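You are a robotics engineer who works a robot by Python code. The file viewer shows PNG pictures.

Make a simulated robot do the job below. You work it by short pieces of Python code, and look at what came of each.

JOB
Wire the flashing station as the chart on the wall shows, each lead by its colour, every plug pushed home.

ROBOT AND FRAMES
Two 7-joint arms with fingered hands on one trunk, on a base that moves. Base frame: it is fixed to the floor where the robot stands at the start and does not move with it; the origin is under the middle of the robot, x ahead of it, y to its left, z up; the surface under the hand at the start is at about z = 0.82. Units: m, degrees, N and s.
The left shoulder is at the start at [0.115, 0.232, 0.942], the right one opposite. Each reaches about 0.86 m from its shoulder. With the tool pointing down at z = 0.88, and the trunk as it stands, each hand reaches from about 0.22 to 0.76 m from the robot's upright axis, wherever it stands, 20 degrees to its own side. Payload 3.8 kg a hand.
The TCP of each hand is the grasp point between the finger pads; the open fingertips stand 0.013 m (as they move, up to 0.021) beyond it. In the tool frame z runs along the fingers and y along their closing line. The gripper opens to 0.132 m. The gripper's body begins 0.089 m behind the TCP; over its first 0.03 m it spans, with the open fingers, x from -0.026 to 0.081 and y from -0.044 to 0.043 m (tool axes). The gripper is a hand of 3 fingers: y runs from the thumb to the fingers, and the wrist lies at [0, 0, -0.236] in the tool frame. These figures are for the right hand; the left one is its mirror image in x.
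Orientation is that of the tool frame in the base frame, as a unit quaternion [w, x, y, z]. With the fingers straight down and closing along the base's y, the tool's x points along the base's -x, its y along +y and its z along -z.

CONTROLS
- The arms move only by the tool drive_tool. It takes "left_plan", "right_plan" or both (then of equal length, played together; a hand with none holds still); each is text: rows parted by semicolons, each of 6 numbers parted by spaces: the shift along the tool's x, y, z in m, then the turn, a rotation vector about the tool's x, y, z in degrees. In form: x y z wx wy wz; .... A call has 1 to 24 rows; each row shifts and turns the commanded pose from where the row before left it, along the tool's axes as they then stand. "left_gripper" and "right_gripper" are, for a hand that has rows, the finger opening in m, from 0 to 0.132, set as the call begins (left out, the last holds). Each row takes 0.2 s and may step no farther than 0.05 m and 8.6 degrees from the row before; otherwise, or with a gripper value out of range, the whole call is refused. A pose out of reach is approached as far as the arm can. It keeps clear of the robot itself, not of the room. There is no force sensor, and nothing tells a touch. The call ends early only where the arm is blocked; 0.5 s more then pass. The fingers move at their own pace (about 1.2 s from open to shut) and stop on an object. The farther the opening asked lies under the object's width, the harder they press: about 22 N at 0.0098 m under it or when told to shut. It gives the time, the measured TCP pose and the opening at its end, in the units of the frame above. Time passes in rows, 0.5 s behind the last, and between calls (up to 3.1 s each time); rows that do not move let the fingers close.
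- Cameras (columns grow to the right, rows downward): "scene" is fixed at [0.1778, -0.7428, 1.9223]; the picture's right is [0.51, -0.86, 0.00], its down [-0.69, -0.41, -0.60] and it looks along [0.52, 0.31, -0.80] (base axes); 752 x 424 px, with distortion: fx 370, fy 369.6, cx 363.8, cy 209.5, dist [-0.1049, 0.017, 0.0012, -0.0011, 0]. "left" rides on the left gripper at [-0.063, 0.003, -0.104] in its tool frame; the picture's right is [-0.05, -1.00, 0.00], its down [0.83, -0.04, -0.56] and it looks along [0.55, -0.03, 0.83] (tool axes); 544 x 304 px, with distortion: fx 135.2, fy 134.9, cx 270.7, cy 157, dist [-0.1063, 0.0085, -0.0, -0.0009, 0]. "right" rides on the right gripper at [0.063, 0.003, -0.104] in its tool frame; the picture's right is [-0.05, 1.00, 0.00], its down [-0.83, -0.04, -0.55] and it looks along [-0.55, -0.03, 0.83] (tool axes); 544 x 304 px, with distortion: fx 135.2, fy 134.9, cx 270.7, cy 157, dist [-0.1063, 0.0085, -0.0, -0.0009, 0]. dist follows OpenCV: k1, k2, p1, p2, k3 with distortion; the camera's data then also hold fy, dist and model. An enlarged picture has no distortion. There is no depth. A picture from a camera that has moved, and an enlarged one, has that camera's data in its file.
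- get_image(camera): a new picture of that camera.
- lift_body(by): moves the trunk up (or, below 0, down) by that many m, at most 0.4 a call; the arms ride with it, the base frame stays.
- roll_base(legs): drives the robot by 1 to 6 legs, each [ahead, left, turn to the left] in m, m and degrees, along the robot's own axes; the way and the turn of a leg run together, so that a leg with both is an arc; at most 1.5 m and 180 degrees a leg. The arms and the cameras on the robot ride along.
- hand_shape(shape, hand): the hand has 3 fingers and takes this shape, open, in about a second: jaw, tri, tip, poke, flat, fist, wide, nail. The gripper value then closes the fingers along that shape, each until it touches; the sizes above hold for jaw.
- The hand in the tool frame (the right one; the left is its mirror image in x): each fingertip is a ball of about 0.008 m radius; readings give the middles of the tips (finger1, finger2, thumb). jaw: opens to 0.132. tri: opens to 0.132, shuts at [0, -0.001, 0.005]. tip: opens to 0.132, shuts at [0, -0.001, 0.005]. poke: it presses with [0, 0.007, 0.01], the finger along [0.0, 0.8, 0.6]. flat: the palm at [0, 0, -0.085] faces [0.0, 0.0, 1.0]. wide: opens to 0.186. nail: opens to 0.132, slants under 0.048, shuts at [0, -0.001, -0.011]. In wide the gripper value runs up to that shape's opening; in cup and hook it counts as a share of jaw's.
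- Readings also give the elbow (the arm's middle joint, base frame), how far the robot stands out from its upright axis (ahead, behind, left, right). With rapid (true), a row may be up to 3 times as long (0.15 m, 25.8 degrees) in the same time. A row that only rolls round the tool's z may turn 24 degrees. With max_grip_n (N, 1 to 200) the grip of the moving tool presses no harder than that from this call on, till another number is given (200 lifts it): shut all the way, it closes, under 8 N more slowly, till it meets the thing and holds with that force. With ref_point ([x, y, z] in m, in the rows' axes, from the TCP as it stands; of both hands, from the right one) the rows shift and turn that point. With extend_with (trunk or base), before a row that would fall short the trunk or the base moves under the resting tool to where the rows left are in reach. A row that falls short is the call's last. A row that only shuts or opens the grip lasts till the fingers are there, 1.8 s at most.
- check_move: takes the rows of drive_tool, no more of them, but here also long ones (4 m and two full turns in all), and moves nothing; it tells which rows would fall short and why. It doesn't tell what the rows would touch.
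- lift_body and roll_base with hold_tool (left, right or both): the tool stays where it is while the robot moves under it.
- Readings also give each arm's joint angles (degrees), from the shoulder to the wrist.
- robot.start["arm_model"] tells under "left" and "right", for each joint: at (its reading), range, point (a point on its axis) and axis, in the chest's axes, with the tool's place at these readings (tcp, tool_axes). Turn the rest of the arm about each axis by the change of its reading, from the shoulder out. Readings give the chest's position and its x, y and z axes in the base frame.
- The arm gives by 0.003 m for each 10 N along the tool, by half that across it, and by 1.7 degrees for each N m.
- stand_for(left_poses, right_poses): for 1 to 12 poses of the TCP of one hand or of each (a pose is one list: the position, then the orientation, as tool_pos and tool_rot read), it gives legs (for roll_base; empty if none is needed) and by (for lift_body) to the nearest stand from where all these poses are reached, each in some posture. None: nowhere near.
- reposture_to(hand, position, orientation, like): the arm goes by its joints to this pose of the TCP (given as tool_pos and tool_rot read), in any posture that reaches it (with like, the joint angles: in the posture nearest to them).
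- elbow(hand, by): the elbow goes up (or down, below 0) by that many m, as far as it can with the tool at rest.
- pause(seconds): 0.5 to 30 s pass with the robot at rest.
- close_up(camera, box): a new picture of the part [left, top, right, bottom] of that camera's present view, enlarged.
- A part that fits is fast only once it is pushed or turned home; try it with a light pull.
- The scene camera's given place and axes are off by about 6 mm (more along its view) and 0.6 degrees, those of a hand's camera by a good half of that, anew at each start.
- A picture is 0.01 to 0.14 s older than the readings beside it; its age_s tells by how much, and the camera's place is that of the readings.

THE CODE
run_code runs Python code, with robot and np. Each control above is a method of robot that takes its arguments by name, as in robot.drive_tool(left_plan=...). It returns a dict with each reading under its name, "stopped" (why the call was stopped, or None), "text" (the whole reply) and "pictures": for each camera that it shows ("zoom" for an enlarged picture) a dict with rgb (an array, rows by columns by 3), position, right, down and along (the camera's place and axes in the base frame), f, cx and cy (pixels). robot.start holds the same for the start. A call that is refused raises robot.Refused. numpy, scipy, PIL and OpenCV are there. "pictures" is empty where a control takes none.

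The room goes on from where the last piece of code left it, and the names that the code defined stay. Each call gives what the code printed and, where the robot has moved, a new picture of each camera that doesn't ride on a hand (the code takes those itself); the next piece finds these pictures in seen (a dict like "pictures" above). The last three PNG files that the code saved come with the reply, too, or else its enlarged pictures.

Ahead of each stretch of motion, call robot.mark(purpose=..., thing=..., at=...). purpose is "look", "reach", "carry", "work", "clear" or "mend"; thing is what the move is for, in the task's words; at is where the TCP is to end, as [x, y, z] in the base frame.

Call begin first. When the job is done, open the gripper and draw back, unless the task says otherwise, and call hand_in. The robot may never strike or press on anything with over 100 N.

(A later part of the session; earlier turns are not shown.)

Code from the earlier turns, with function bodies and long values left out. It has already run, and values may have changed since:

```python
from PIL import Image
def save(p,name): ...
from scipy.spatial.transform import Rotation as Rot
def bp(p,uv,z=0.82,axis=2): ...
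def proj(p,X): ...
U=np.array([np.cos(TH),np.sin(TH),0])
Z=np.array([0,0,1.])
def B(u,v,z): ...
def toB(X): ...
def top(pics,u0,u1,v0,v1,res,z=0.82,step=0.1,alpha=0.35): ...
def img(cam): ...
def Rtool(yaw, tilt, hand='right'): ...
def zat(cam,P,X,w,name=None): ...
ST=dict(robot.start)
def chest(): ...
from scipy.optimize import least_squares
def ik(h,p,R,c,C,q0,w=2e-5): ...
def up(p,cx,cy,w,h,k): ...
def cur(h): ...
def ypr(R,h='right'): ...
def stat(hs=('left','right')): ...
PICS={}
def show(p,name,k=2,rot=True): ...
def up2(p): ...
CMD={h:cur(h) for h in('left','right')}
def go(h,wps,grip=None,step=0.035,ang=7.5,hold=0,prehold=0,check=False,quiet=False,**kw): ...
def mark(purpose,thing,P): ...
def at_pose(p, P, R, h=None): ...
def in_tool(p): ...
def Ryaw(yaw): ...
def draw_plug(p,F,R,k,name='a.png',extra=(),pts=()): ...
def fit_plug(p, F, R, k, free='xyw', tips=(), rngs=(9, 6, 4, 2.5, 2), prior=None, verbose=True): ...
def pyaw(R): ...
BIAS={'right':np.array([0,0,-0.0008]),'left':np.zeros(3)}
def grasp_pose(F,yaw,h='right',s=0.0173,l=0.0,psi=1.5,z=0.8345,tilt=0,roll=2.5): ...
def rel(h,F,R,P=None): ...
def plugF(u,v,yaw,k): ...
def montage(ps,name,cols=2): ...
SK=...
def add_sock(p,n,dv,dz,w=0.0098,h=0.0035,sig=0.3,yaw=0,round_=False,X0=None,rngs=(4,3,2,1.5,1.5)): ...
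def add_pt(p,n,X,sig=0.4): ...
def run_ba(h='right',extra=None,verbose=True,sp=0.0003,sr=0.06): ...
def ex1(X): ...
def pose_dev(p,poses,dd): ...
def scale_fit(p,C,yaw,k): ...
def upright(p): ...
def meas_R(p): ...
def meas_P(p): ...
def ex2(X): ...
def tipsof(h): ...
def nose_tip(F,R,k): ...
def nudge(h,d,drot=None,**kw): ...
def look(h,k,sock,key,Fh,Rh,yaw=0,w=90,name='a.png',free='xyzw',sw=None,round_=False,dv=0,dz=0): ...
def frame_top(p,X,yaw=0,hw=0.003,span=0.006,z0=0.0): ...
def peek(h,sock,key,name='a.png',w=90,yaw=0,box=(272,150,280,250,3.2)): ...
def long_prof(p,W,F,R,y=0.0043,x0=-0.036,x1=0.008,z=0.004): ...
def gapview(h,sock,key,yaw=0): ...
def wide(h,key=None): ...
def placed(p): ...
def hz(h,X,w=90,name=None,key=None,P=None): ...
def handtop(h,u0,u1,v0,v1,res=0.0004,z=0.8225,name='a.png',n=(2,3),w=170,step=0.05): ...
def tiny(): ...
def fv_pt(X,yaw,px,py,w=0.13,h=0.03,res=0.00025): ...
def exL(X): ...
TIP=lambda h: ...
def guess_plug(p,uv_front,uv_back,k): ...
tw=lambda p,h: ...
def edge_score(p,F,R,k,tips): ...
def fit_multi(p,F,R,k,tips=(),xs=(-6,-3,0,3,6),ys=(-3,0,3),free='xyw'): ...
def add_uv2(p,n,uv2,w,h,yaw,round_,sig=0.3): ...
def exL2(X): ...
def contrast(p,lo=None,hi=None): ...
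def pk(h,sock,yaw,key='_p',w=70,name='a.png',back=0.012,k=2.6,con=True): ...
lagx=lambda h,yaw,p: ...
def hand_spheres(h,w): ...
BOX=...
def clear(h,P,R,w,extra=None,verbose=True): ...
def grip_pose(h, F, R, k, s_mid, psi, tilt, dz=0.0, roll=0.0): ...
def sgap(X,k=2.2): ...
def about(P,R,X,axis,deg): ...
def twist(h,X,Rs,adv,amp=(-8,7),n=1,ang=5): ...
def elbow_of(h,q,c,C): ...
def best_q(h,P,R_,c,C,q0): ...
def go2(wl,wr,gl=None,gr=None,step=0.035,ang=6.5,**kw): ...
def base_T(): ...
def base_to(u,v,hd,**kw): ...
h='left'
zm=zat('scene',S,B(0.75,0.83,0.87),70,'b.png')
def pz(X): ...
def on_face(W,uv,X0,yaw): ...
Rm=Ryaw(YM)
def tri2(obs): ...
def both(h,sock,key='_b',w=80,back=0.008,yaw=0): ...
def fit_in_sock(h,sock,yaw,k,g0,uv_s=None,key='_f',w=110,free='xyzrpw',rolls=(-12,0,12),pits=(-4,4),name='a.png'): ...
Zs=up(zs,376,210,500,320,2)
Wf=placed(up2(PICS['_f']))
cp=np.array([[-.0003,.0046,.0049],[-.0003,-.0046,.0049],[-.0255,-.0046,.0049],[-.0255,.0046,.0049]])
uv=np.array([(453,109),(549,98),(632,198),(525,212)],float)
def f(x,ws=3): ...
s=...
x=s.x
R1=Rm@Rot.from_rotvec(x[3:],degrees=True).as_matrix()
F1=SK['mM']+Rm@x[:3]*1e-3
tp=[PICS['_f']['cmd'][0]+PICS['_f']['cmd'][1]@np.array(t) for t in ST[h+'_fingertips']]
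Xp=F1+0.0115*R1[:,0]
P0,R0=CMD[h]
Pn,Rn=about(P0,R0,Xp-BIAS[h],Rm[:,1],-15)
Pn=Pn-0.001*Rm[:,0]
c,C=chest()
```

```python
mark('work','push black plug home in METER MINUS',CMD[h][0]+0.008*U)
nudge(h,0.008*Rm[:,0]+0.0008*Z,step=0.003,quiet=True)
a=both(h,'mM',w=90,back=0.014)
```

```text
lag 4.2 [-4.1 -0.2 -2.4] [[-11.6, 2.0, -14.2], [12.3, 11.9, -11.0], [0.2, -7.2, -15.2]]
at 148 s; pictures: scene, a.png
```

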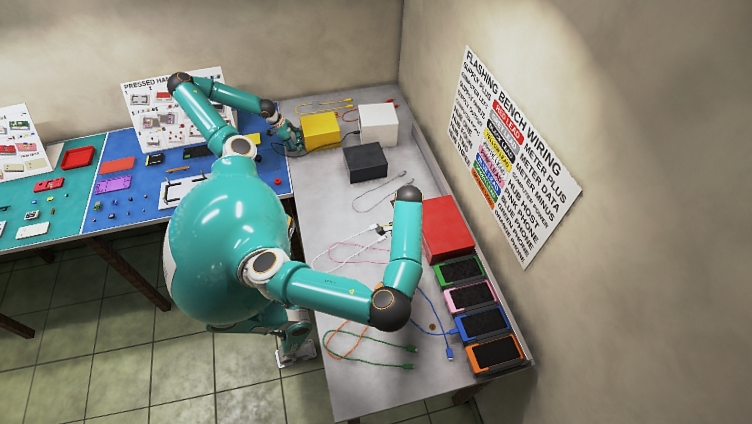

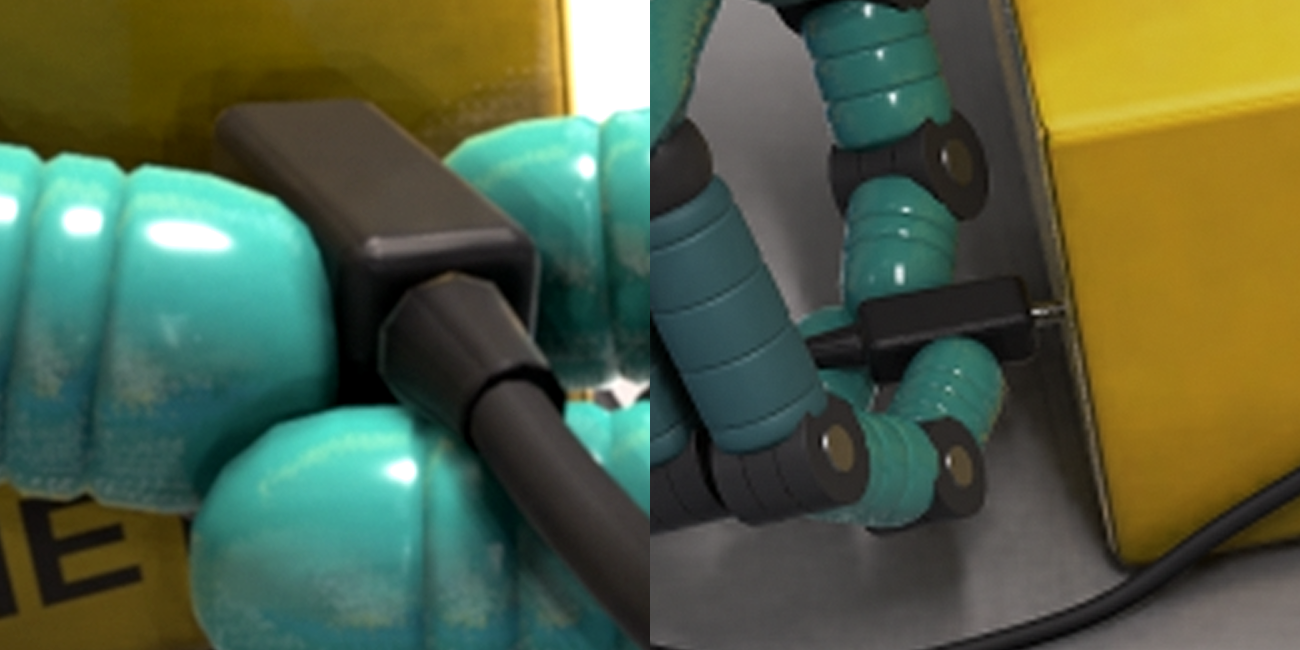

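```python
z0=zat('scene',img('scene'),SK['mM'],24)
a=PICS['_b'];P0,R0=CMD[h]
Xa=Xp-BIAS[h]+0.0015*Z
wps=[about(P0,R0,Xa,Rm[:,0],dg) for dg in(-8,7,0)]
go(h,wps,ang=7.6,check=True)
for P_,R_ in wps:print(ik(h,P_,R_,*chest(),np.array(ST[h+'_joint angles']))[0].round(0),end=' ');clear(h,P_+BIAS[h]-0.004*U,R_,0.005)
```

```text
5 every row is in reach
left fingertips at the last pose, as now bent (base frame): [[1.012, 0.09, 0.854], [1.012, 0.064, 0.86], [1.024, 0.084, 0.862]]
[ 102.  142. -103.  134.  105.  -38. -114.] {'meter': (np.float64(5.9), [0.0, -32.0, -20.0])}
[ 97. 141. -99. 144.  73. -39. -87.] {'meter': (np.float64(5.9), [0.0, -32.0, -20.0])}
[  96.  142.  -99.  139.   89.  -36. -100.] {'meter': (np.float64(5.9), [0.0, -32.0, -20.0])}
at 148 s; pictures: scene, 598_zoom.png
```

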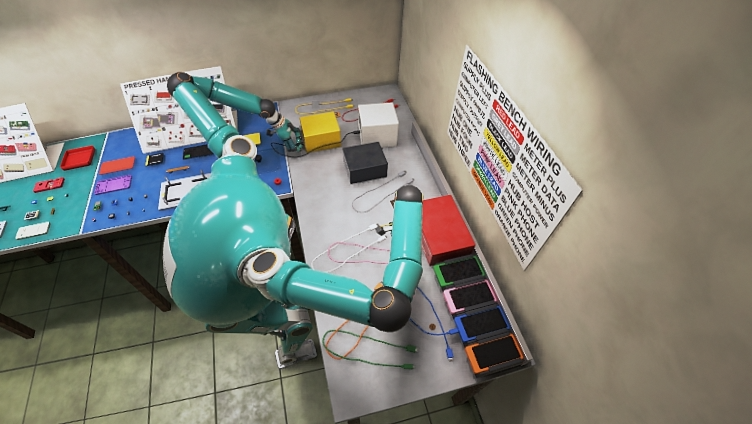

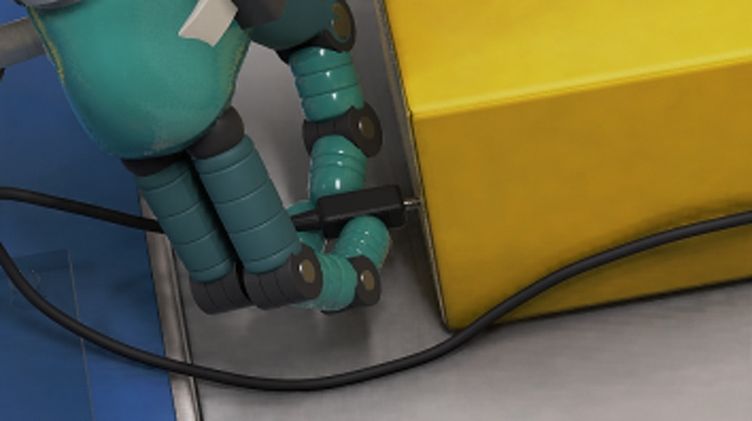

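```python
go(h,wps,ang=7.6)
a=both(h,'mM',w=90,back=0.014)
```

```text
left [0.658  0.7818 0.8445] [-19.2   23.94   8.28] w 0.0023 q [91, 141, -96, 140, 90, -32, -100]
   off cmd mm [-2.  -0.5 -3.9] deg [-0.05 -0.04 -0.19]
lag 3.0 [-3.   0.1 -2.3] [[-11.6, 2.0, -14.2], [12.3, 11.9, -11.0], [0.2, -7.2, -15.2]]
at 150 s; pictures: scene, a.png
```

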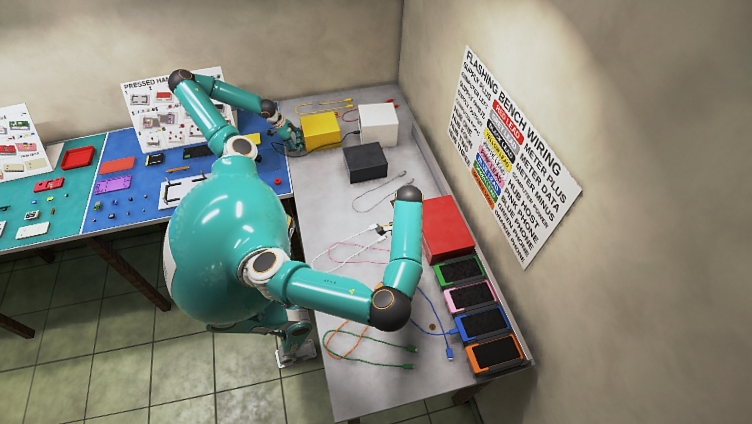

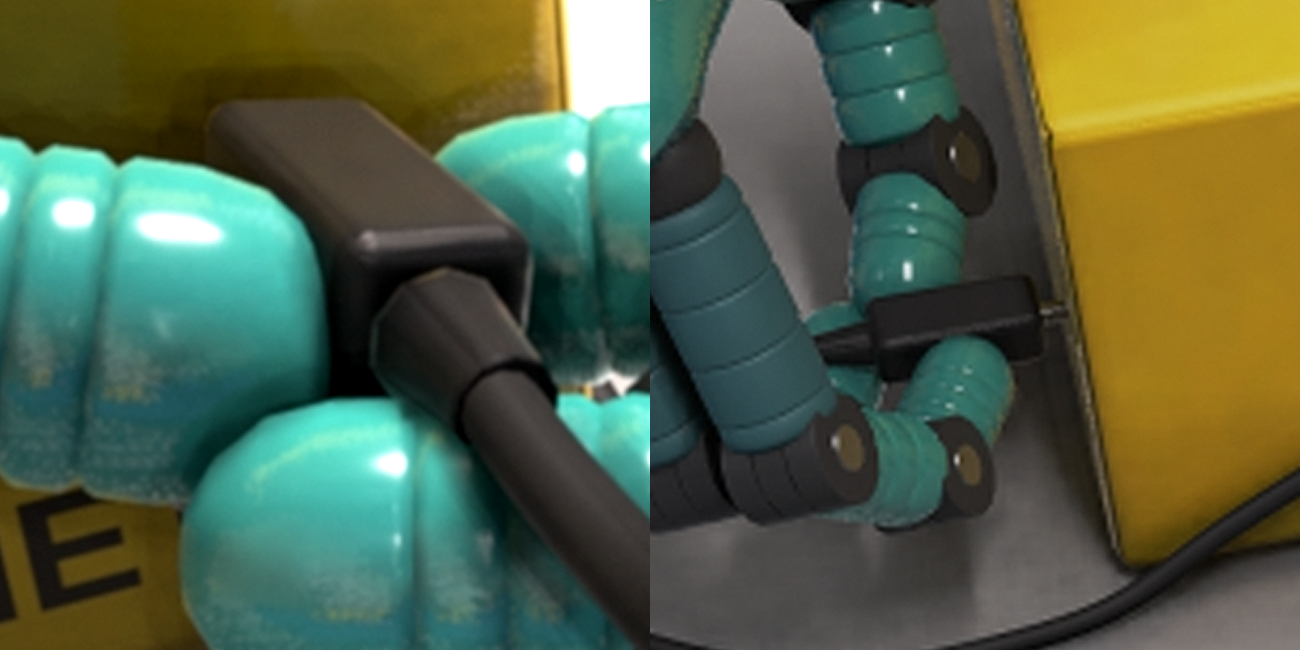

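```python
def sg(X,w=16,k=2.0):
    z=zat('scene',img('scene'),X,w);return contrast(up(z,376,170,200,260,k))
Xg=SK['mM']+0.008*U
ims=[sg(Xg)]
for d in[(0.0007,0.0016,0),(0.0003,-0.0016,0.0018)]:
    nudge(h,Rm@np.array(d),quiet=True);ims.append(sg(Xg));a=hz(h,SK['mM'],90,None,'_b');print(round(lagx(h,0,a)*1e3,1),(toB(0.5*(meas_P(a)+cur(h)[0])-a['cmd'][0])*1e3).round(1))
montage(ims,'a.png',3)
```

```text
3.5 [-3.5 -1.2 -1.8]
2.6 [-2.6 -0.5 -1.9]
at 151 s; pictures: scene, a.png
```

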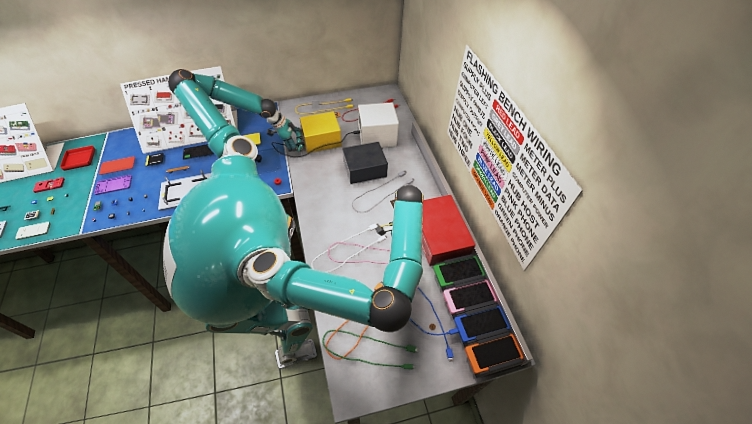

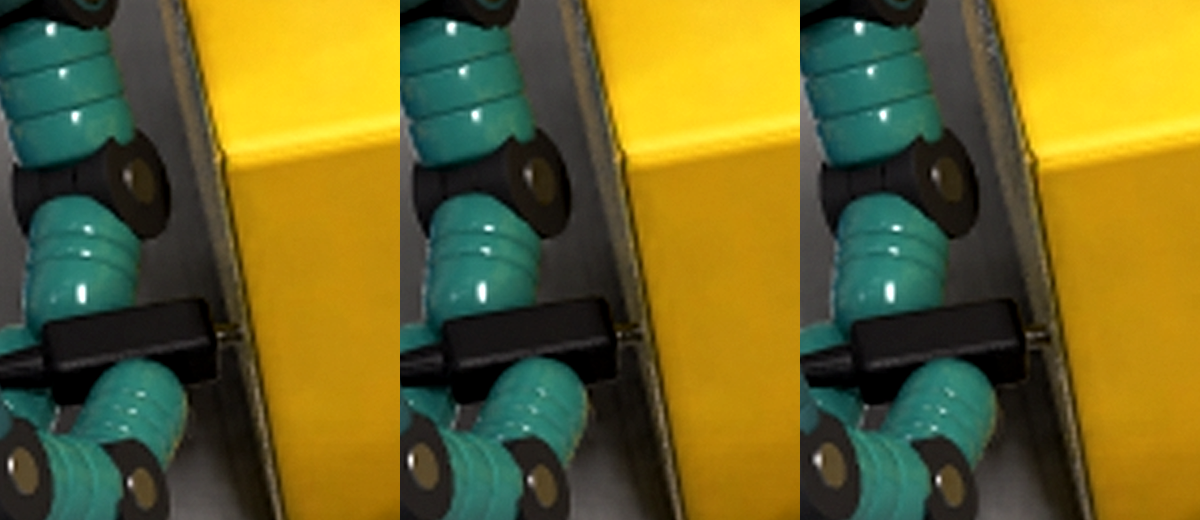

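```python
S=img('scene');zm2=zat('scene',S,B(0.75,0.83,0.87),70,'a.png')
for n,px in(('FR',(240,263)),('BR',(613,204)),('FL',(194,60))):print(n,toB(bp(zm,px,0.914)).round(4))
hr='right';c,C=chest();qr=np.array(ST['right_joint angles'])
def Rback(roll,yaw=0): return Rot.from_rotvec(Z*np.radians(yaw)).as_matrix()@Rot.from_rotvec(U*np.radians(roll)).as_matrix()@Rtool(0,0,'right')
for roll in(45,50,55,60):
  for yw in(0,-8):
    Pb=B(0.853,0.785,0.888);s,e=ik(hr,Pb,Rback(roll,yw),c,C,qr);print(roll,yw,s.round(0),round(e*1e3,1),elbow_of(hr,s,c,C).round(2),end=' ');clear(hr,Pb,Rback(roll,yw),0.0)
print(toB(Rback(50)[:,2]),toB(Rback(50)[:,1]))
```

```text
FR [0.6891 0.7625 0.914 ]
BR [0.8367 0.7615 0.914 ]
FL [0.6883 0.8884 0.914 ]
45 0 [125. -20. -81.  11. 121. -44. -35.] 10.6 [0.69 0.35 1.07] {'meter': (np.float64(7.6), [12.0, 20.0, -16.0]), 'computer': (np.float64(19.0), [0.0, -39.0, -83.0])}
45 -8 [126. -21. -81.  11. 114. -42. -22.] 3.1 [0.68 0.35 1.07] {'meter': (np.float64(8.1), [12.0, 20.0, -16.0]), 'computer': (np.float64(19.7), [0.0, -39.0, -83.0])}
50 0 [123. -19. -76.  12. 120. -41. -39.] 2.5 [0.7  0.35 1.06] {'meter': (np.float64(7.6), [12.0, 20.0, -16.0]), 'computer': (np.float64(12.6), [0.0, -37.0, -92.0])}
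50 -8 [123. -13. -82.  29. 104. -34. -11.] 0.1 [0.73 0.33 1.07] {'meter': (np.float64(7.8), [12.0, 20.0, -16.0]), 'computer': (np.float64(13.3), [0.0, -37.0, -92.0])}
55 0 [118. -12. -75.  27. 113. -34. -33.] 0.1 [0.73 0.32 1.05] {'meter': (np.float64(7.7), [12.0, 20.0, -16.0]), 'computer': (np.float64(5.4), [0.0, -37.0, -92.0])}
55 -8 [120.  -8. -84.  38.  98. -27.  -3.] 0.0 [0.75 0.31 1.06] {'meter': (np.float64(7.5), [12.0, 20.0, -16.0]), 'computer': (np.float64(6.2), [0.0, -37.0, -92.0])}
60 0 [115.  -8. -74.  34. 110. -28. -32.] 0.0 [0.75 0.3  1.04] {'meter': (np.float64(7.7), [12.0, 20.0, -16.0]), 'computer': (np.float64(0.8), [0.0, -37.0, -92.0])}
60 -8 [118.  -6. -83.  44.  89. -21.   3.] 0.0 [0.76 0.29 1.05] {'meter': (np.float64(7.2), [12.0, 20.0, -16.0]), 'computer': (np.float64(1.4), [-13.0, -30.0, -102.0])}
[-4.03531786e-17  7.66044443e-01 -6.42787610e-01] [1.60994031e-17 6.42787610e-01 7.66044443e-01]
at 151 s; pictures: a.png
```

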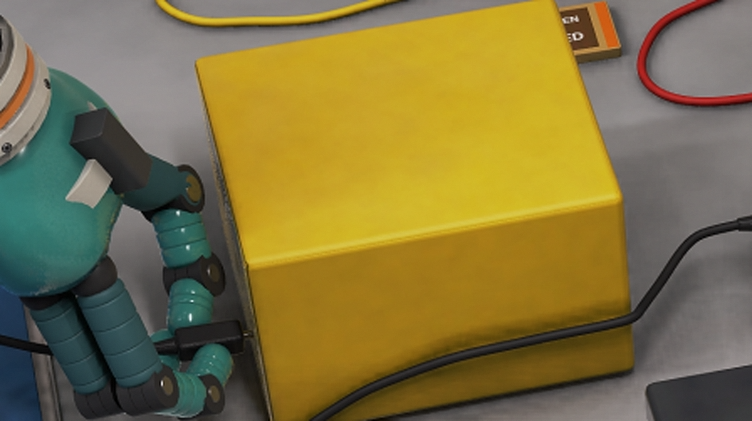

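```python
BOX['meter']=(B(0.6765,0.823,0),0.5,0.15,0.131,0.914)
Rb=Rback(48,-12);Pb=B(0.8545,0.778,0.887)
s,e=ik(hr,Pb,Rb,c,C,qr);print(s.round(0),e);clear(hr,Pb,Rb,0.0)
sp=hand_spheres(hr,0.0);X=np.array([toB(Pb+Rb@q[:3]) for q in sp]);print('lowest',X[np.argmin(X[:,2]-sp[:,3])].round(3),'tips',X[[0,18,36]].round(3))
P0,R0=CMD[hr];print(toB(P0))
wr=[(B(0.88,0.28,0.985),Rback(8,-2)),(B(0.87,0.50,0.99),Rback(25,-7)),(B(0.86,0.70,0.965),Rback(43,-11)),(B(0.857,0.765,0.93),Rb),(Pb+0.015*Z,Rb)]
for P_,R_ in wr: clear(hr,P_,R_,0.01);print(ik(hr,P_,R_,c,C,qr)[0].round(0))
go(hr,wr,step=0.045,ang=7.5,check=True)
```

```text
[125. -11. -85.  34.  98. -34.   2.] 3.611556662407726e-05
{'meter': (np.float64(7.2), [12.0, 20.0, -16.0]), 'computer': (np.float64(10.4), [0.0, -39.0, -83.0])}
lowest [0.847 0.745 0.878] tips [[0.866 0.773 0.9  ]
 [0.842 0.778 0.9  ]
 [0.852 0.765 0.888]]
[0.89676046 0.14738586 0.955     ]
{}
[132.  64. -83. 108. 113. -81.  -7.]
{}
[132.  37. -81.  90. 105. -65.   8.]
{}
[130.  10. -81.  63.  93. -45.  15.]
{}
[128.  -4. -84.  43.  96. -37.   8.]
{'meter': (np.float64(8.8), [12.0, 13.0, -11.0]), 'computer': (np.float64(17.6), [0.0, -46.0, -66.0])}
[126. -10. -85.  35.  99. -35.   2.]
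17 every row is in reach
right fingertips at the last pose, as now bent (base frame): [[1.149, -0.05, 0.924], [1.162, -0.071, 0.924], [1.132, -0.076, 0.894]]
at 151 s; pictures: scene
```

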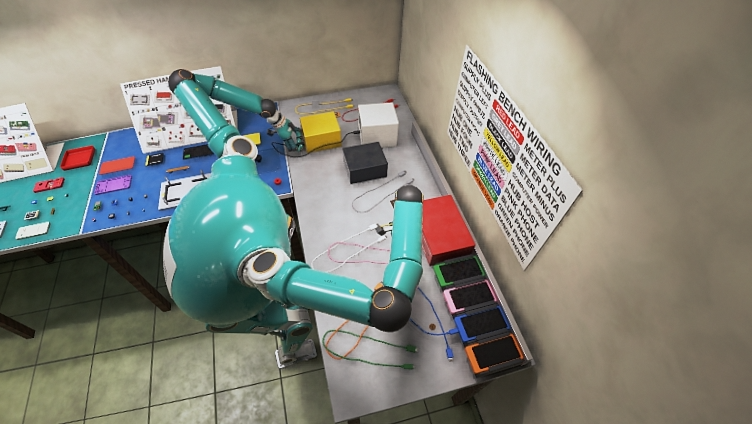

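```python
mark('reach','meter (to steady it)',Pb)
wr[-1]=(Pb+0.02*Z,Rb)
go(hr,wr,grip=0.002,step=0.045,ang=7.5)
stat(['left'])
w=wide(hr);show(w,'a.png',rot=False)
zs=zat('scene',img('scene'),B(0.80,0.76,0.9),90,'b.png')
```

```text
right [0.8507 0.7786 0.9057] [-11.52   0.33  48.36] w 0.0001 q [124, -10, -80, 36, 92, -37, 4]
   off cmd mm [-3.8  0.6 -1.3] deg [ 0.32 -0.22  0.31]
left [0.6596 0.7823 0.8468] [-19.08  23.9    8.36] w 0.0011 q [91, 141, -96, 139, 89, -32, -99]
at 157 s; pictures: scene, a.png, b.png
```

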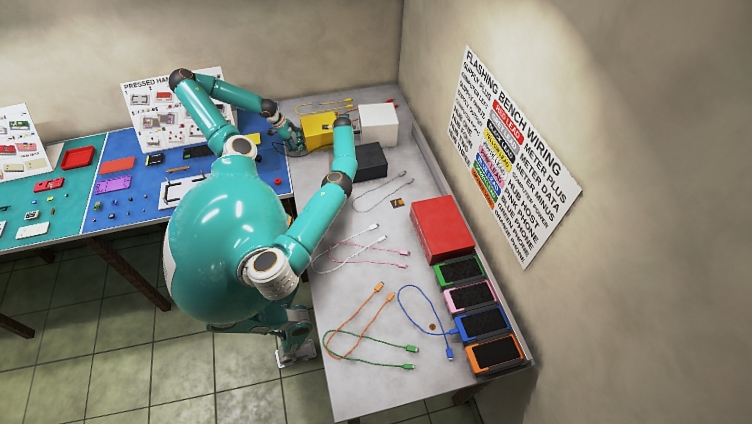

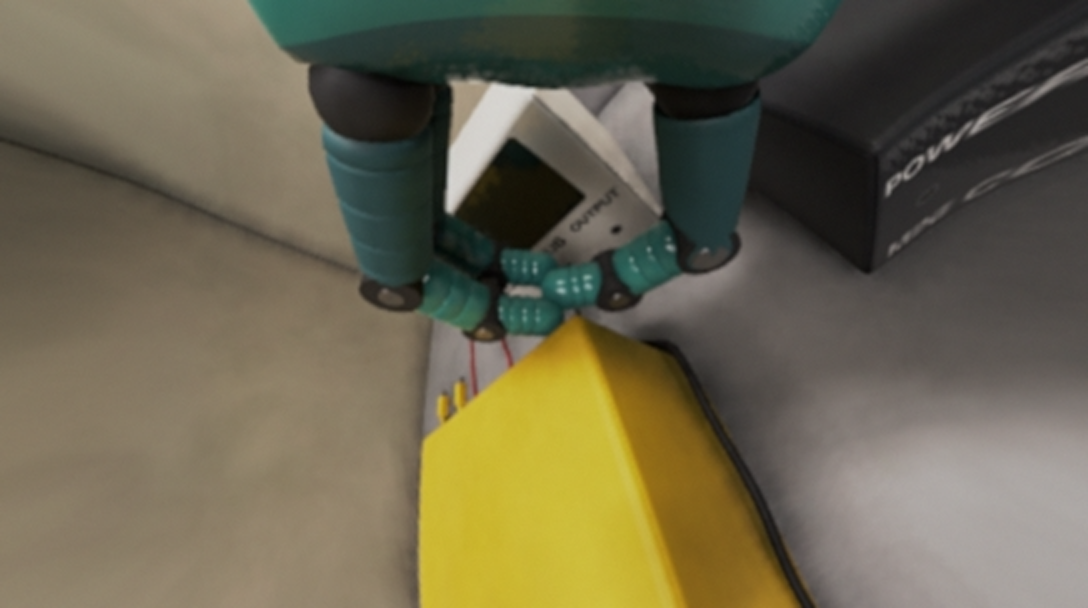

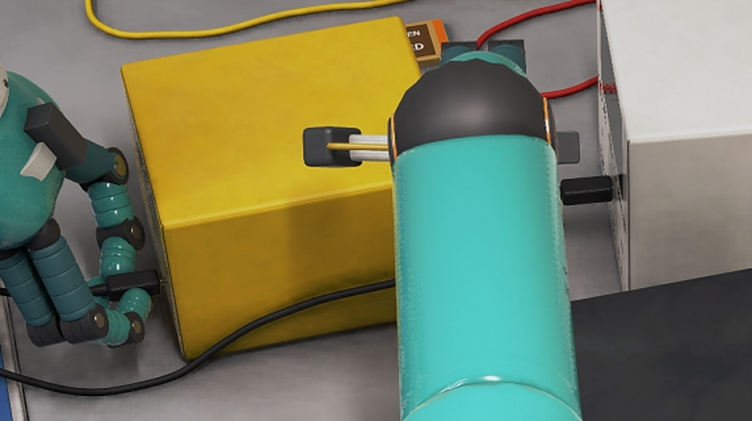

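```python
a=hz(hr,B(0.827,0.76,0.914),120,None,'rc');Wm=at_pose(up2(a),0.5*(meas_P(a)+cur(hr)[0]),meas_R(a))
for X in[B(0.827,0.76,0.914),B(0.827,0.80,0.914),B(0.79,0.76,0.914),B(0.827,0.76,0.88)]:print(proj(Wm,X).round(0))
save(Wm,'a.png')
S=img('scene');tiles2=[S]+[zat('scene',S,B(u,v,0.82),110) for u in(0.68,0.82,0.96,1.08) for v in(-0.2,0.0,0.2,0.4,0.55)]
Image.fromarray(top(tiles2,0.58,1.16,-0.3,0.7,0.0008,z=0.825,step=0.05,alpha=0.18)).save('b.png')
```

```text
[555. 305.]
[249. 546.]
[730. 832.]
[801. 413.]
at 172 s; pictures: a.png, b.png
```

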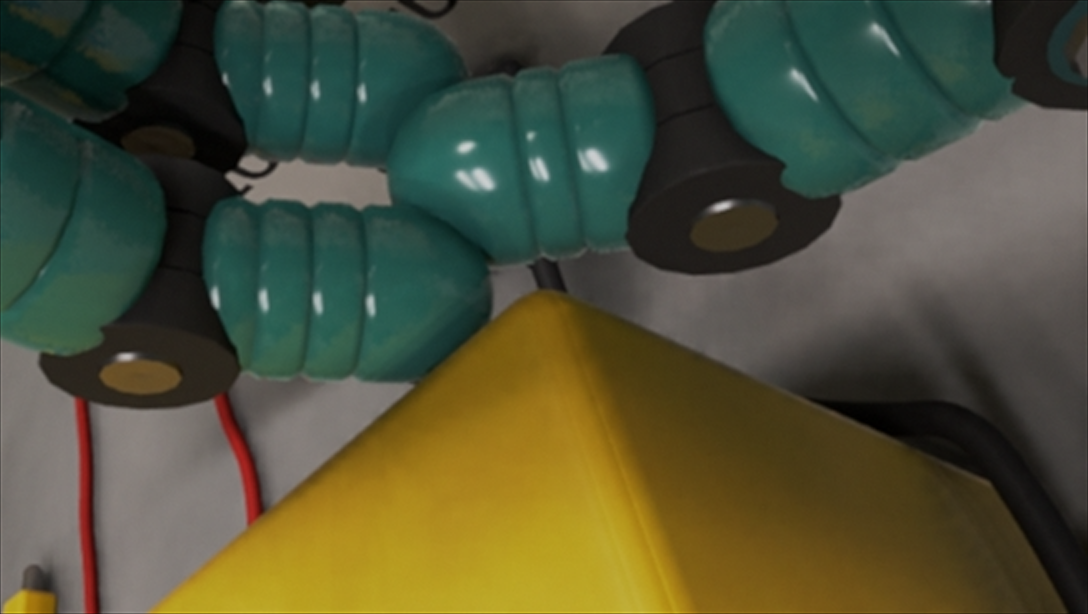

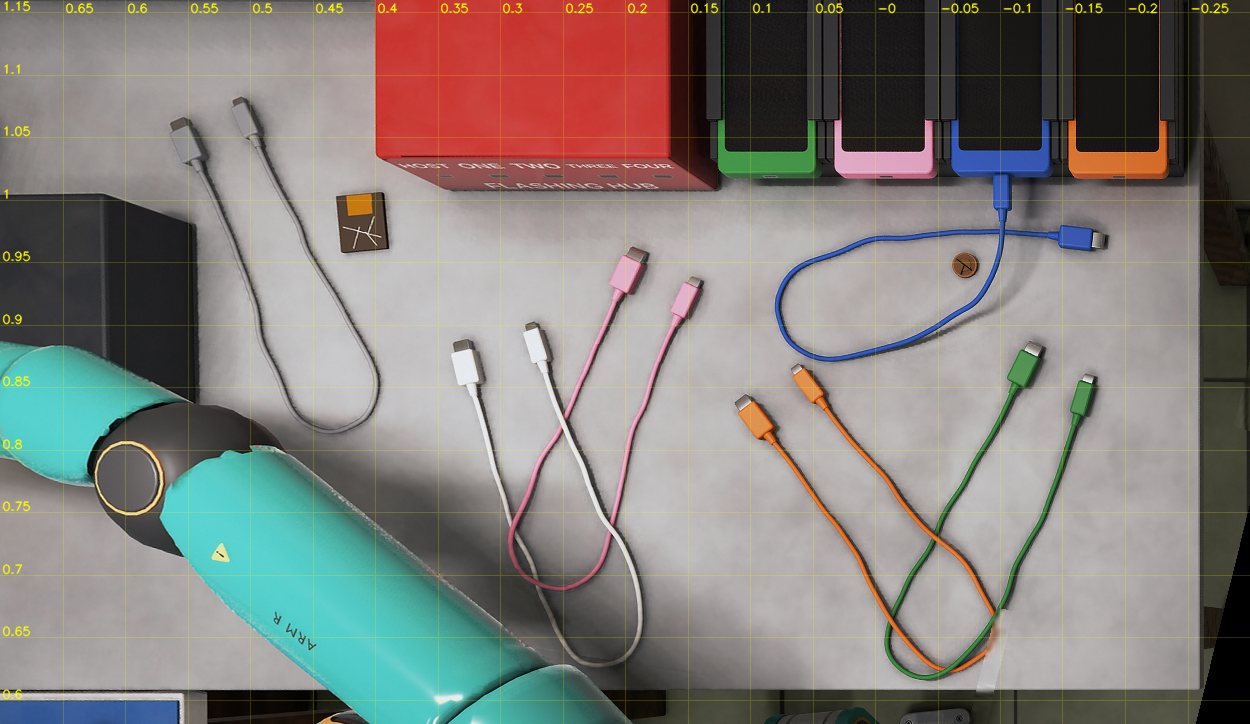

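```python
mark('work','steady the meter',Pb-0.004*U)
go(hr,[(Pb+0.008*Z+0.0015*U,Rb),(Pb+0.001*U,Rb),(Pb-0.004*U,Rb)],step=0.013)
a=hz(hr,B(0.827,0.76,0.914),120,None,'rc');save(up2(a),'b.png')
ims=[sg(Xg)]
mark('work','push black plug home in METER MINUS',CMD[h][0]+0.004*U)
nudge(h,0.004*Rm[:,0]-0.0007*Z,step=0.002,quiet=True);ims.append(sg(Xg));a=hz(h,SK['mM'],90,None,'_b');print(round(lagx(h,0,a)*1e3,1),(toB(0.5*(meas_P(a)+cur(h)[0])-a['cmd'][0])*1e3).round(1))
print((toB(cur(hr)[0]-CMD[hr][0])*1e3).round(1))
montage(ims,'a.png',3)
```

```text
right [0.8496 0.7771 0.8865] [-11.36   1.03  48.12] w 0.0001 q [124, -9, -81, 38, 90, -36, 6]
   off cmd mm [-0.9 -0.9 -0.5] deg [ 0.03 -0.48  0.12]
4.4 [-4.4 -0.7 -2.2]
[-1.2 -1.2 -0.3]
at 181 s; pictures: scene, b.png, a.png
```

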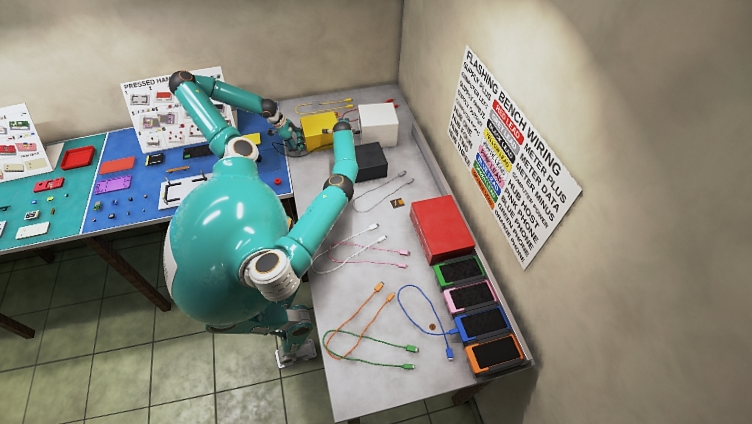

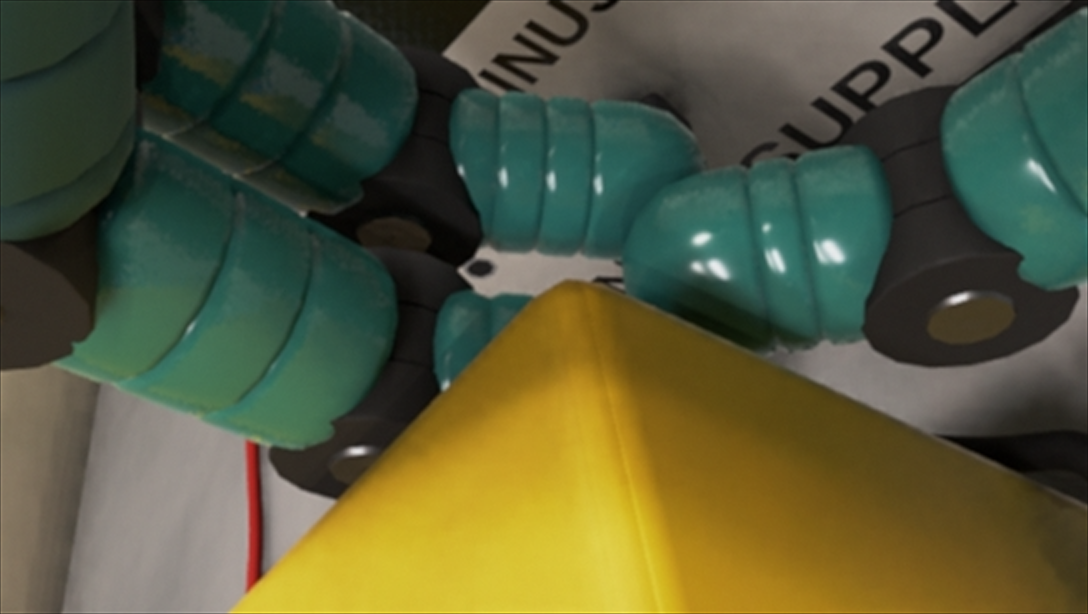

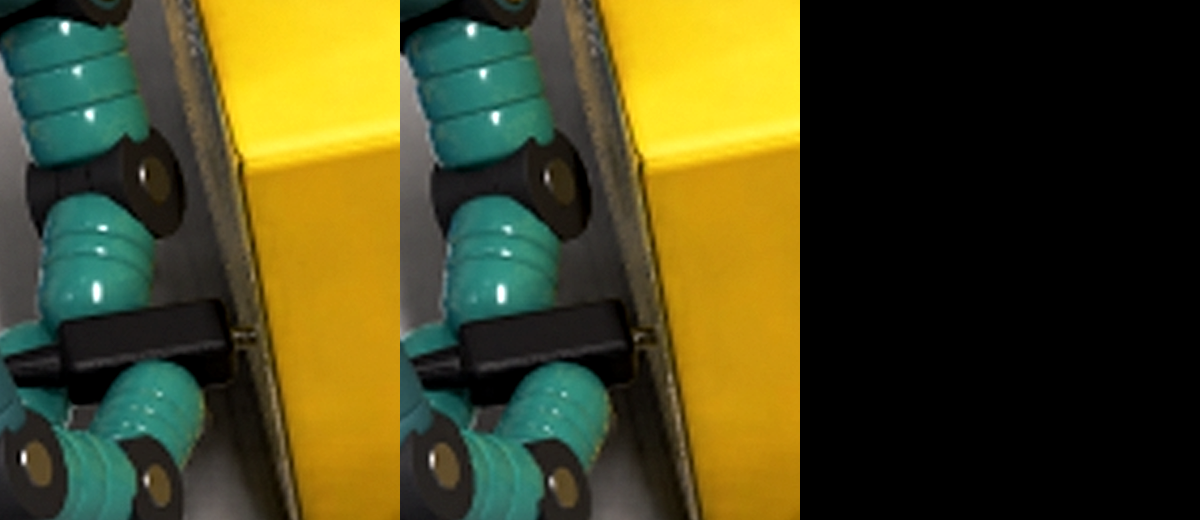

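```python
P0,R0=CMD[h];Xa2=Xa+0.001*Z
go(h,[(P0+0.002*Rm[:,0],R0),about(P0+0.003*Rm[:,0],R0,Xa2,Rm[:,0],-7.5),about(P0+0.004*Rm[:,0],R0,Xa2,Rm[:,0],5),(P0+0.004*Rm[:,0],R0)],ang=7.6,quiet=True)
ims.append(sg(Xg));a=hz(h,SK['mM'],90,None,'_b');print(round(lagx(h,0,a)*1e3,1),(toB(0.5*(meas_P(a)+cur(h)[0])-a['cmd'][0])*1e3).round(1),ST['left_fingertips'])
print((toB(cur(hr)[0]-CMD[hr][0])*1e3).round(1))
montage(ims,'a.png',3)
```

```text
3.1 [-3.1  0.3 -2.4] [[-0.0121, 0.0018, -0.014], [0.0125, 0.0118, -0.0096], [0.0001, -0.0058, -0.0169]]
[-0.7 -1.2 -0.3]
at 187 s; pictures: scene, a.png
```

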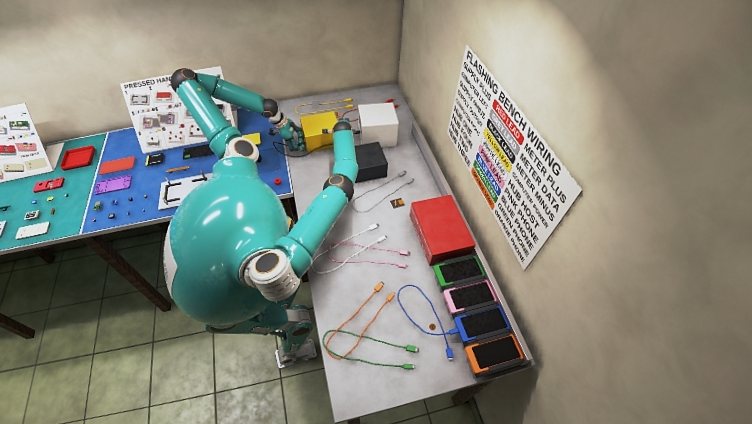

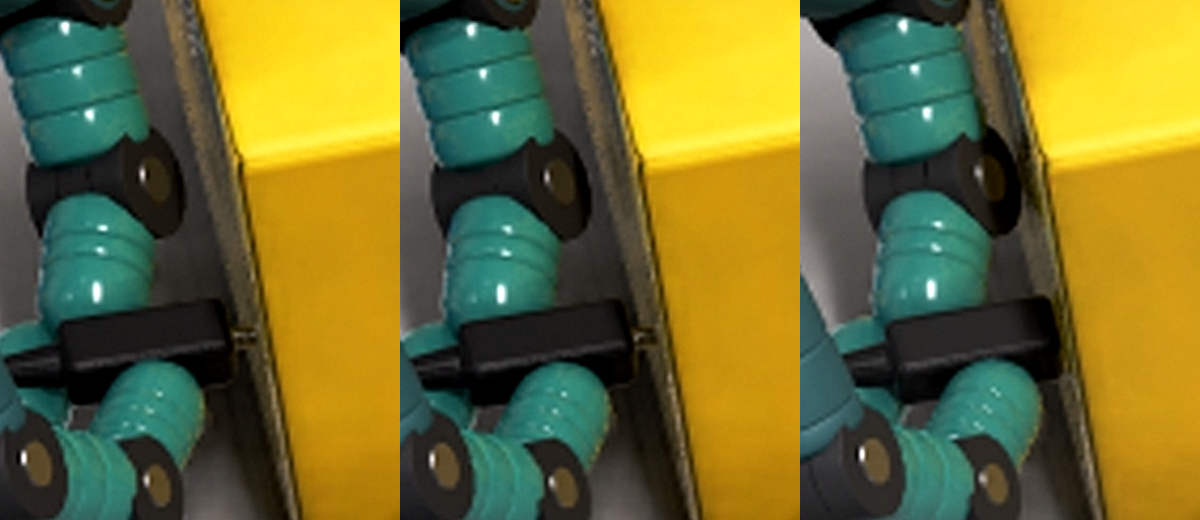

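```python
def sg2(X,w=10,k=2.2):
    z=zat('scene',img('scene'),X,w);return contrast(up(z,376,200,180,220,k))
Xg=SK['mM']+0.016*U
ims=[sg2(Xg)]
nudge(h,0.0017*Rm[:,0],quiet=True);ims.append(sg2(Xg));a=hz(h,SK['mM'],90,None,'_b');print(round(lagx(h,0,a)*1e3,1))
mark('work','light pull on black plug',CMD[h][0]-0.007*U)
go2([(CMD[h][0]-0.0078*Rm[:,0],CMD[h][1])],[(CMD[hr][0]+0.005*U,Rb)],step=0.004)
ims.append(sg2(Xg));a=hz(h,SK['mM'],90,None,'_b');print(round(lagx(h,0,a)*1e3,1))
montage(ims,'a.png',3)
```

```text
4.4
left [0.6657 0.7825 0.8448] [-19.39  24.21   8.35] w 0.0006 q [88, 141, -92, 139, 92, -31, -100]
right [0.8534 0.7755 0.8852] [-11.24   0.7   48.16] w 0.0001 q [123, -10, -80, 37, 90, -36, 5]
-2.1
at 197 s; pictures: scene, a.png
```

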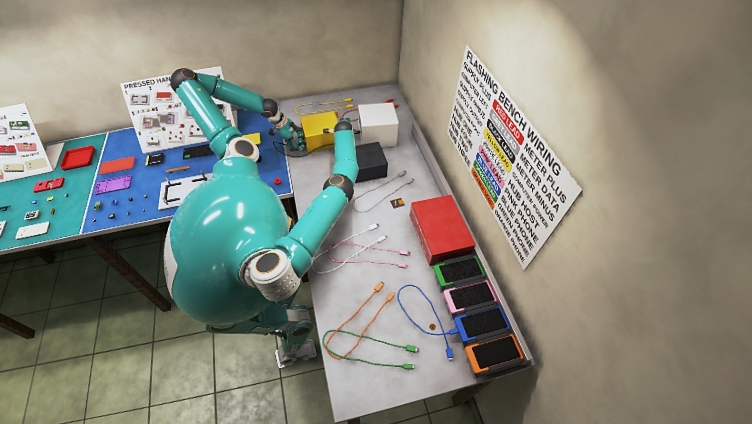

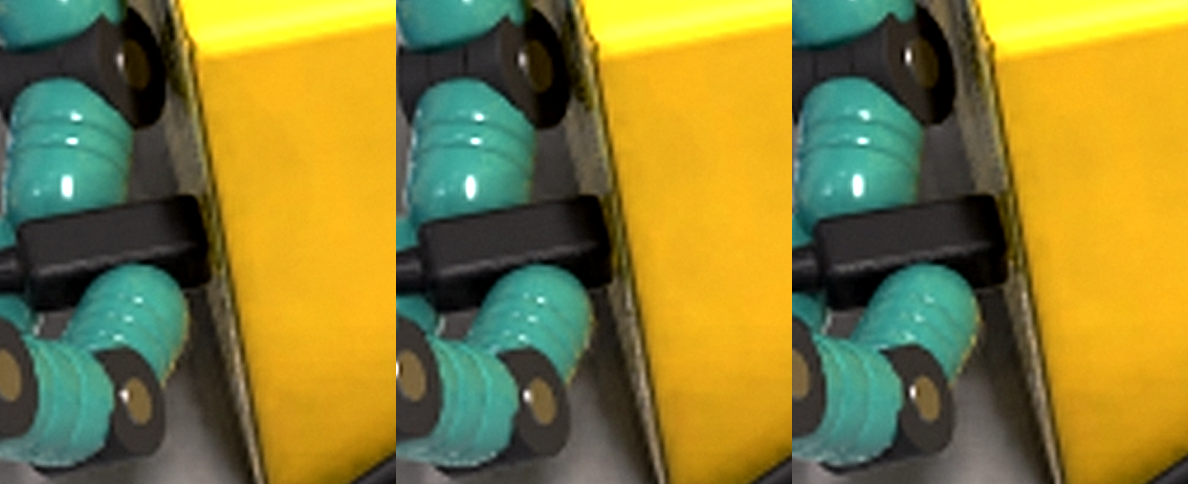

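```python
h='left';P0,R0=CMD[h]
Fg=plugF(1.035,0.547,23,'A');Pg,Rg=grasp_pose(Fg,23,h,s=0.017,psi=0,z=0.8185,roll=0)
print(clear(h,Pg,Rg,0.028))
R1=Rot.from_rotvec(Rm[:,1]*np.radians(6)).as_matrix()@R0
wl=[(P0-0.003*U,R0),(P0-0.008*U+0.008*Z,R0),(P0-0.018*U+0.035*Z,R1),(B(0.655,0.76,0.945),Rtool(-10,12,h)),(B(0.78,0.66,0.965),Rtool(3,4,h))]
wl2=[(B(0.98,0.56,0.95),Rtool(19,0,h)),(Pg+0.09*Z,Rg),(Pg+0.03*Z,Rg)]
Pr0=CMD[hr][0]
wr=[(Pr0+0.04*Z,Rb),(B(0.86,0.69,0.97),Rback(42,-11)),(B(0.87,0.48,0.99),Rback(22,-4)),(B(0.86,0.22,0.97),Rtool(5,0,hr))]
for P_,R_ in wl+wl2:clear(h,P_,R_,0.028)
go(h,wl+wl2,step=0.045,ang=7.5,check=True);go(hr,wr,step=0.045,ang=7.5,check=True)
```

```text
{'computer': (np.float64(10.2), [-55.0, -12.0, -96.0])}
{'computer': (np.float64(10.2), [-55.0, -12.0, -96.0])}
{'meter': (np.float64(1.1), [0.0, -44.0, -20.0])}
{'meter': (np.float64(6.1), [0.0, -44.0, -20.0])}
{'meter': (np.float64(13.6), [0.0, -44.0, -20.0])}
{}
{}
{}
{}
{}
18 left hand would fall short: row 9, 10, 11, 12, 13, 14, 15, 16 (row 9: the arm would meet the other arm; short by 0.021 m and 2.0 degrees; another posture of the arm reaches the last pose; with extend_with the robot looks for a place from which the rows are in reach)
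left fingertips at the last pose, as now bent (base frame): [[1.101, -0.352, 0.861], [1.119, -0.371, 0.856], [1.115, -0.349, 0.863]]
15 every row is in reach
right fingertips at the last pose, as now bent (base frame): [[0.751, -0.451, 0.979], [0.769, -0.466, 0.98], [0.755, -0.465, 0.981]]
at 200 s; pictures: scene
```

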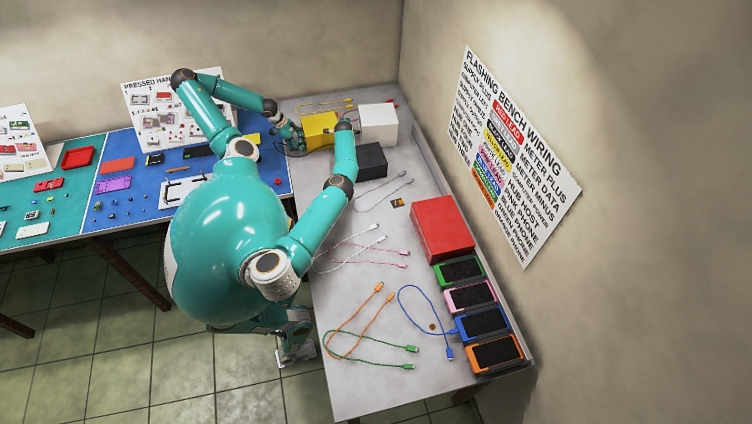

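```python
mark('clear','black plug and meter',wl[3][0])
go2(wl[:4],wr,gl=0.026,gr=0.022,step=0.045,ang=7.5)
mark('reach','grey lead, big plug',Pg)
go(h,wl[4:]+wl2,step=0.045,ang=7.5)
a=hz(h,Fg-0.013*Ryaw(23)[:,0],150,None,'gA')
W=placed(a);F,R=fit_multi(W,Fg,Ryaw(23),'A',tips=[a['cmd'][0]+a['cmd'][1]@np.array(t) for t in ST[h+'_fingertips']]);print(toB(F),pyaw(R))
draw_plug(up2(W),F,R,'A','a.png')
zs=zat('scene',img('scene'),SK['mM']+0.02*U,40,'b.png')
```

```text
left [0.6579 0.7586 0.9422] [-10.17  12.28  -0.14] w 0.0267 q [90, 142, -67, 134, 117, -64, -92]
right [0.8617 0.2163 0.9658] [5.37 0.1  0.4 ] w 0.0206 q [129, 70, -81, 116, 111, -89, -13]
left [1.0327 0.5464 0.8468] [ 2.313e+01 -1.100e-01 -2.000e-02] w 0.0267 q [106, 41, -62, 55, 82, -95, -40]
   off cmd mm [ 1.3  1.  -1.7] deg [-0.06  0.09  0.13]
score 4.31 fit {'x': np.float64(-0.02), 'y': np.float64(0.01), 'w': np.float64(0.04)} n 80 rms 0.48
[1.04239711 0.54858389 0.825     ] 23.617224694396928
at 207 s; pictures: scene, a.png, b.png
```

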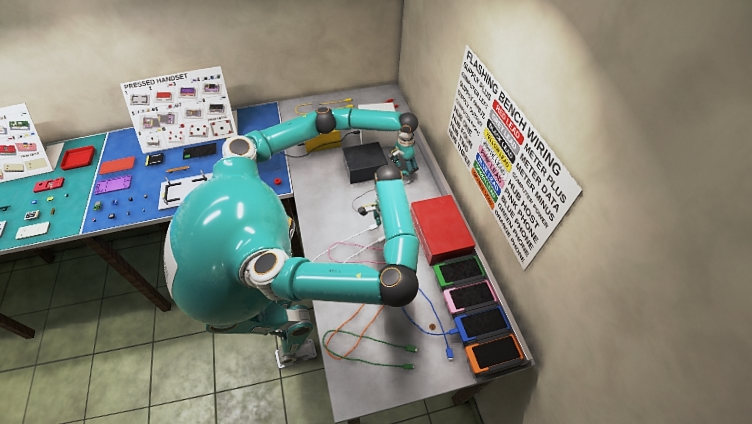

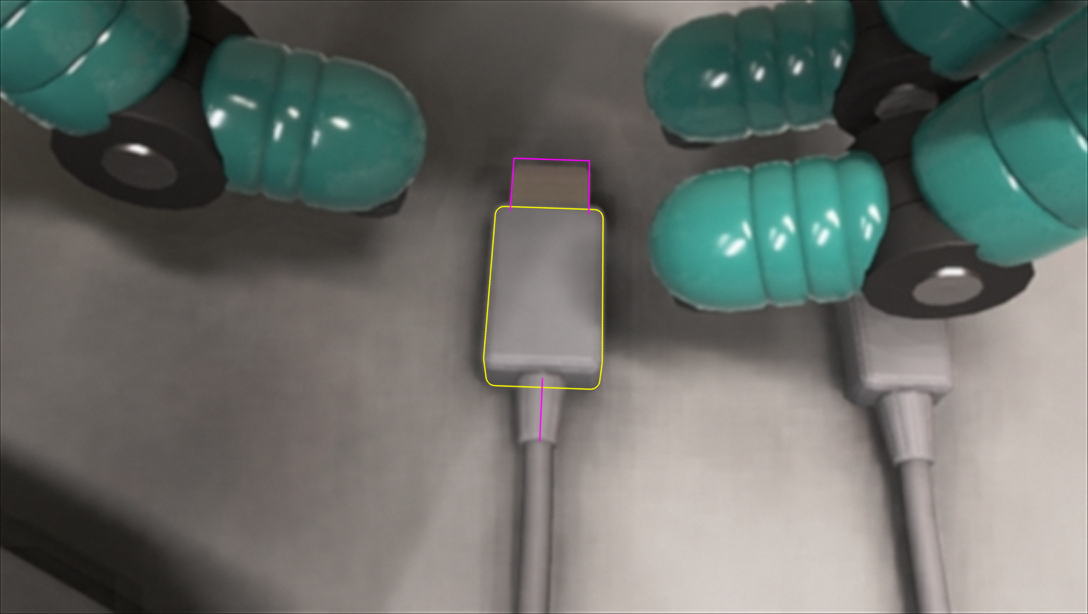

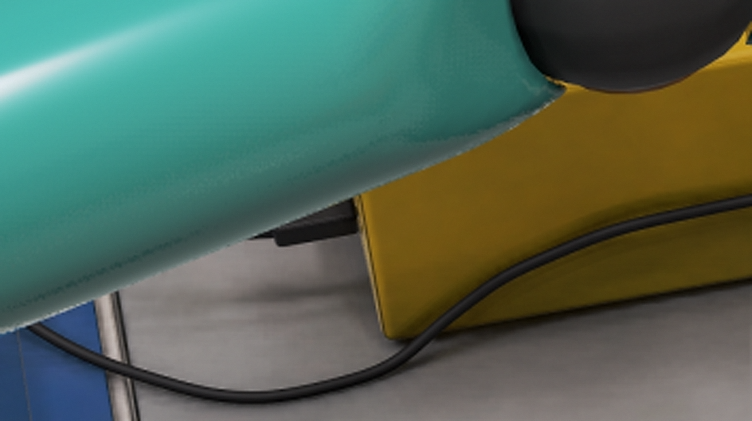

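```python
def pick(h,F,R,k,what,s=0.019,psi=6,z=None,tilt=0,op=None,force=6,l=0.0):
    z=z or (0.8185 if h=='left' else 0.817)
    Pg,Rg=grasp_pose(F,pyaw(R),h,s=s,psi=psi,z=z,roll=0,tilt=tilt,l=l);Pg=Pg-np.r_[BIAS[h][:2],0]
    c=clear(h,Pg+BIAS[h],Rg,op or 0.024)
    mark('reach',what,Pg)
    go(h,[(Pg+0.011*Z,Rg),(Pg,Rg)],step=0.025,grip=op)
    go(h,[],grip=0.0,hold=1,max_grip_n=force,quiet=True);print(np.round(np.array(ST[h+'_fingertips'])*1e3,1).tolist())
def inhand(h,k,Fh,Rh,key='_h',name='a.png',free='xyw',w=110,multi=True):
    a=hz(h,TIP(h),w,None,key)
    if multi:F1,R1=fit_multi(in_tool(a),Fh,Rh,k,tips=tipsof(h),xs=(-2,0,2),ys=(-1.5,1.5),free=free)
    else:F1,R1=fit_plug(in_tool(a),Fh,Rh,k,free,tips=tipsof(h))
    R00=Rtool(0,0,h).T@Ryaw(0)
    print('in hand',(F1*1e3).round(1),'rpw',Rot.from_matrix(R00.T@R1).as_rotvec(degrees=True).round(1),np.round(np.array(ST[h+'_fingertips'])*1e3,1).tolist())
    if name:draw_plug(up2(in_tool(a)),F1,R1,k,name)
    return F1,R1
pick(h,F,R,'A','grey lead, big plug',op=0.024)
Fh,Rh=inhand(h,'A',*rel(h,F,R))
```

```text
{'computer': (np.float64(7.5), [-55.0, -12.0, -96.0])}
left [1.0263 0.5413 0.8205] [17.84  0.05 -0.22] w 0.024 q [104, 42, -65, 59, 83, -92, -43]
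   off cmd mm [2.3 0.2 2. ] deg [-0.2  -0.12  0.23]
[[-12.3, 11.2, -10.6], [11.0, 14.5, -11.2], [0.0, -16.5, -11.9]]
score 3.98 fit {'x': np.float64(-0.0), 'y': np.float64(-0.01), 'w': np.float64(-0.03)} n 57 rms 0.66
in hand [19.1 -3.5 -8. ] rpw [0.  0.  8.5] [[-12.3, 11.2, -10.6], [11.0, 14.5, -11.2], [0.0, -16.5, -11.9]]
at 209 s; pictures: scene, a.png
```

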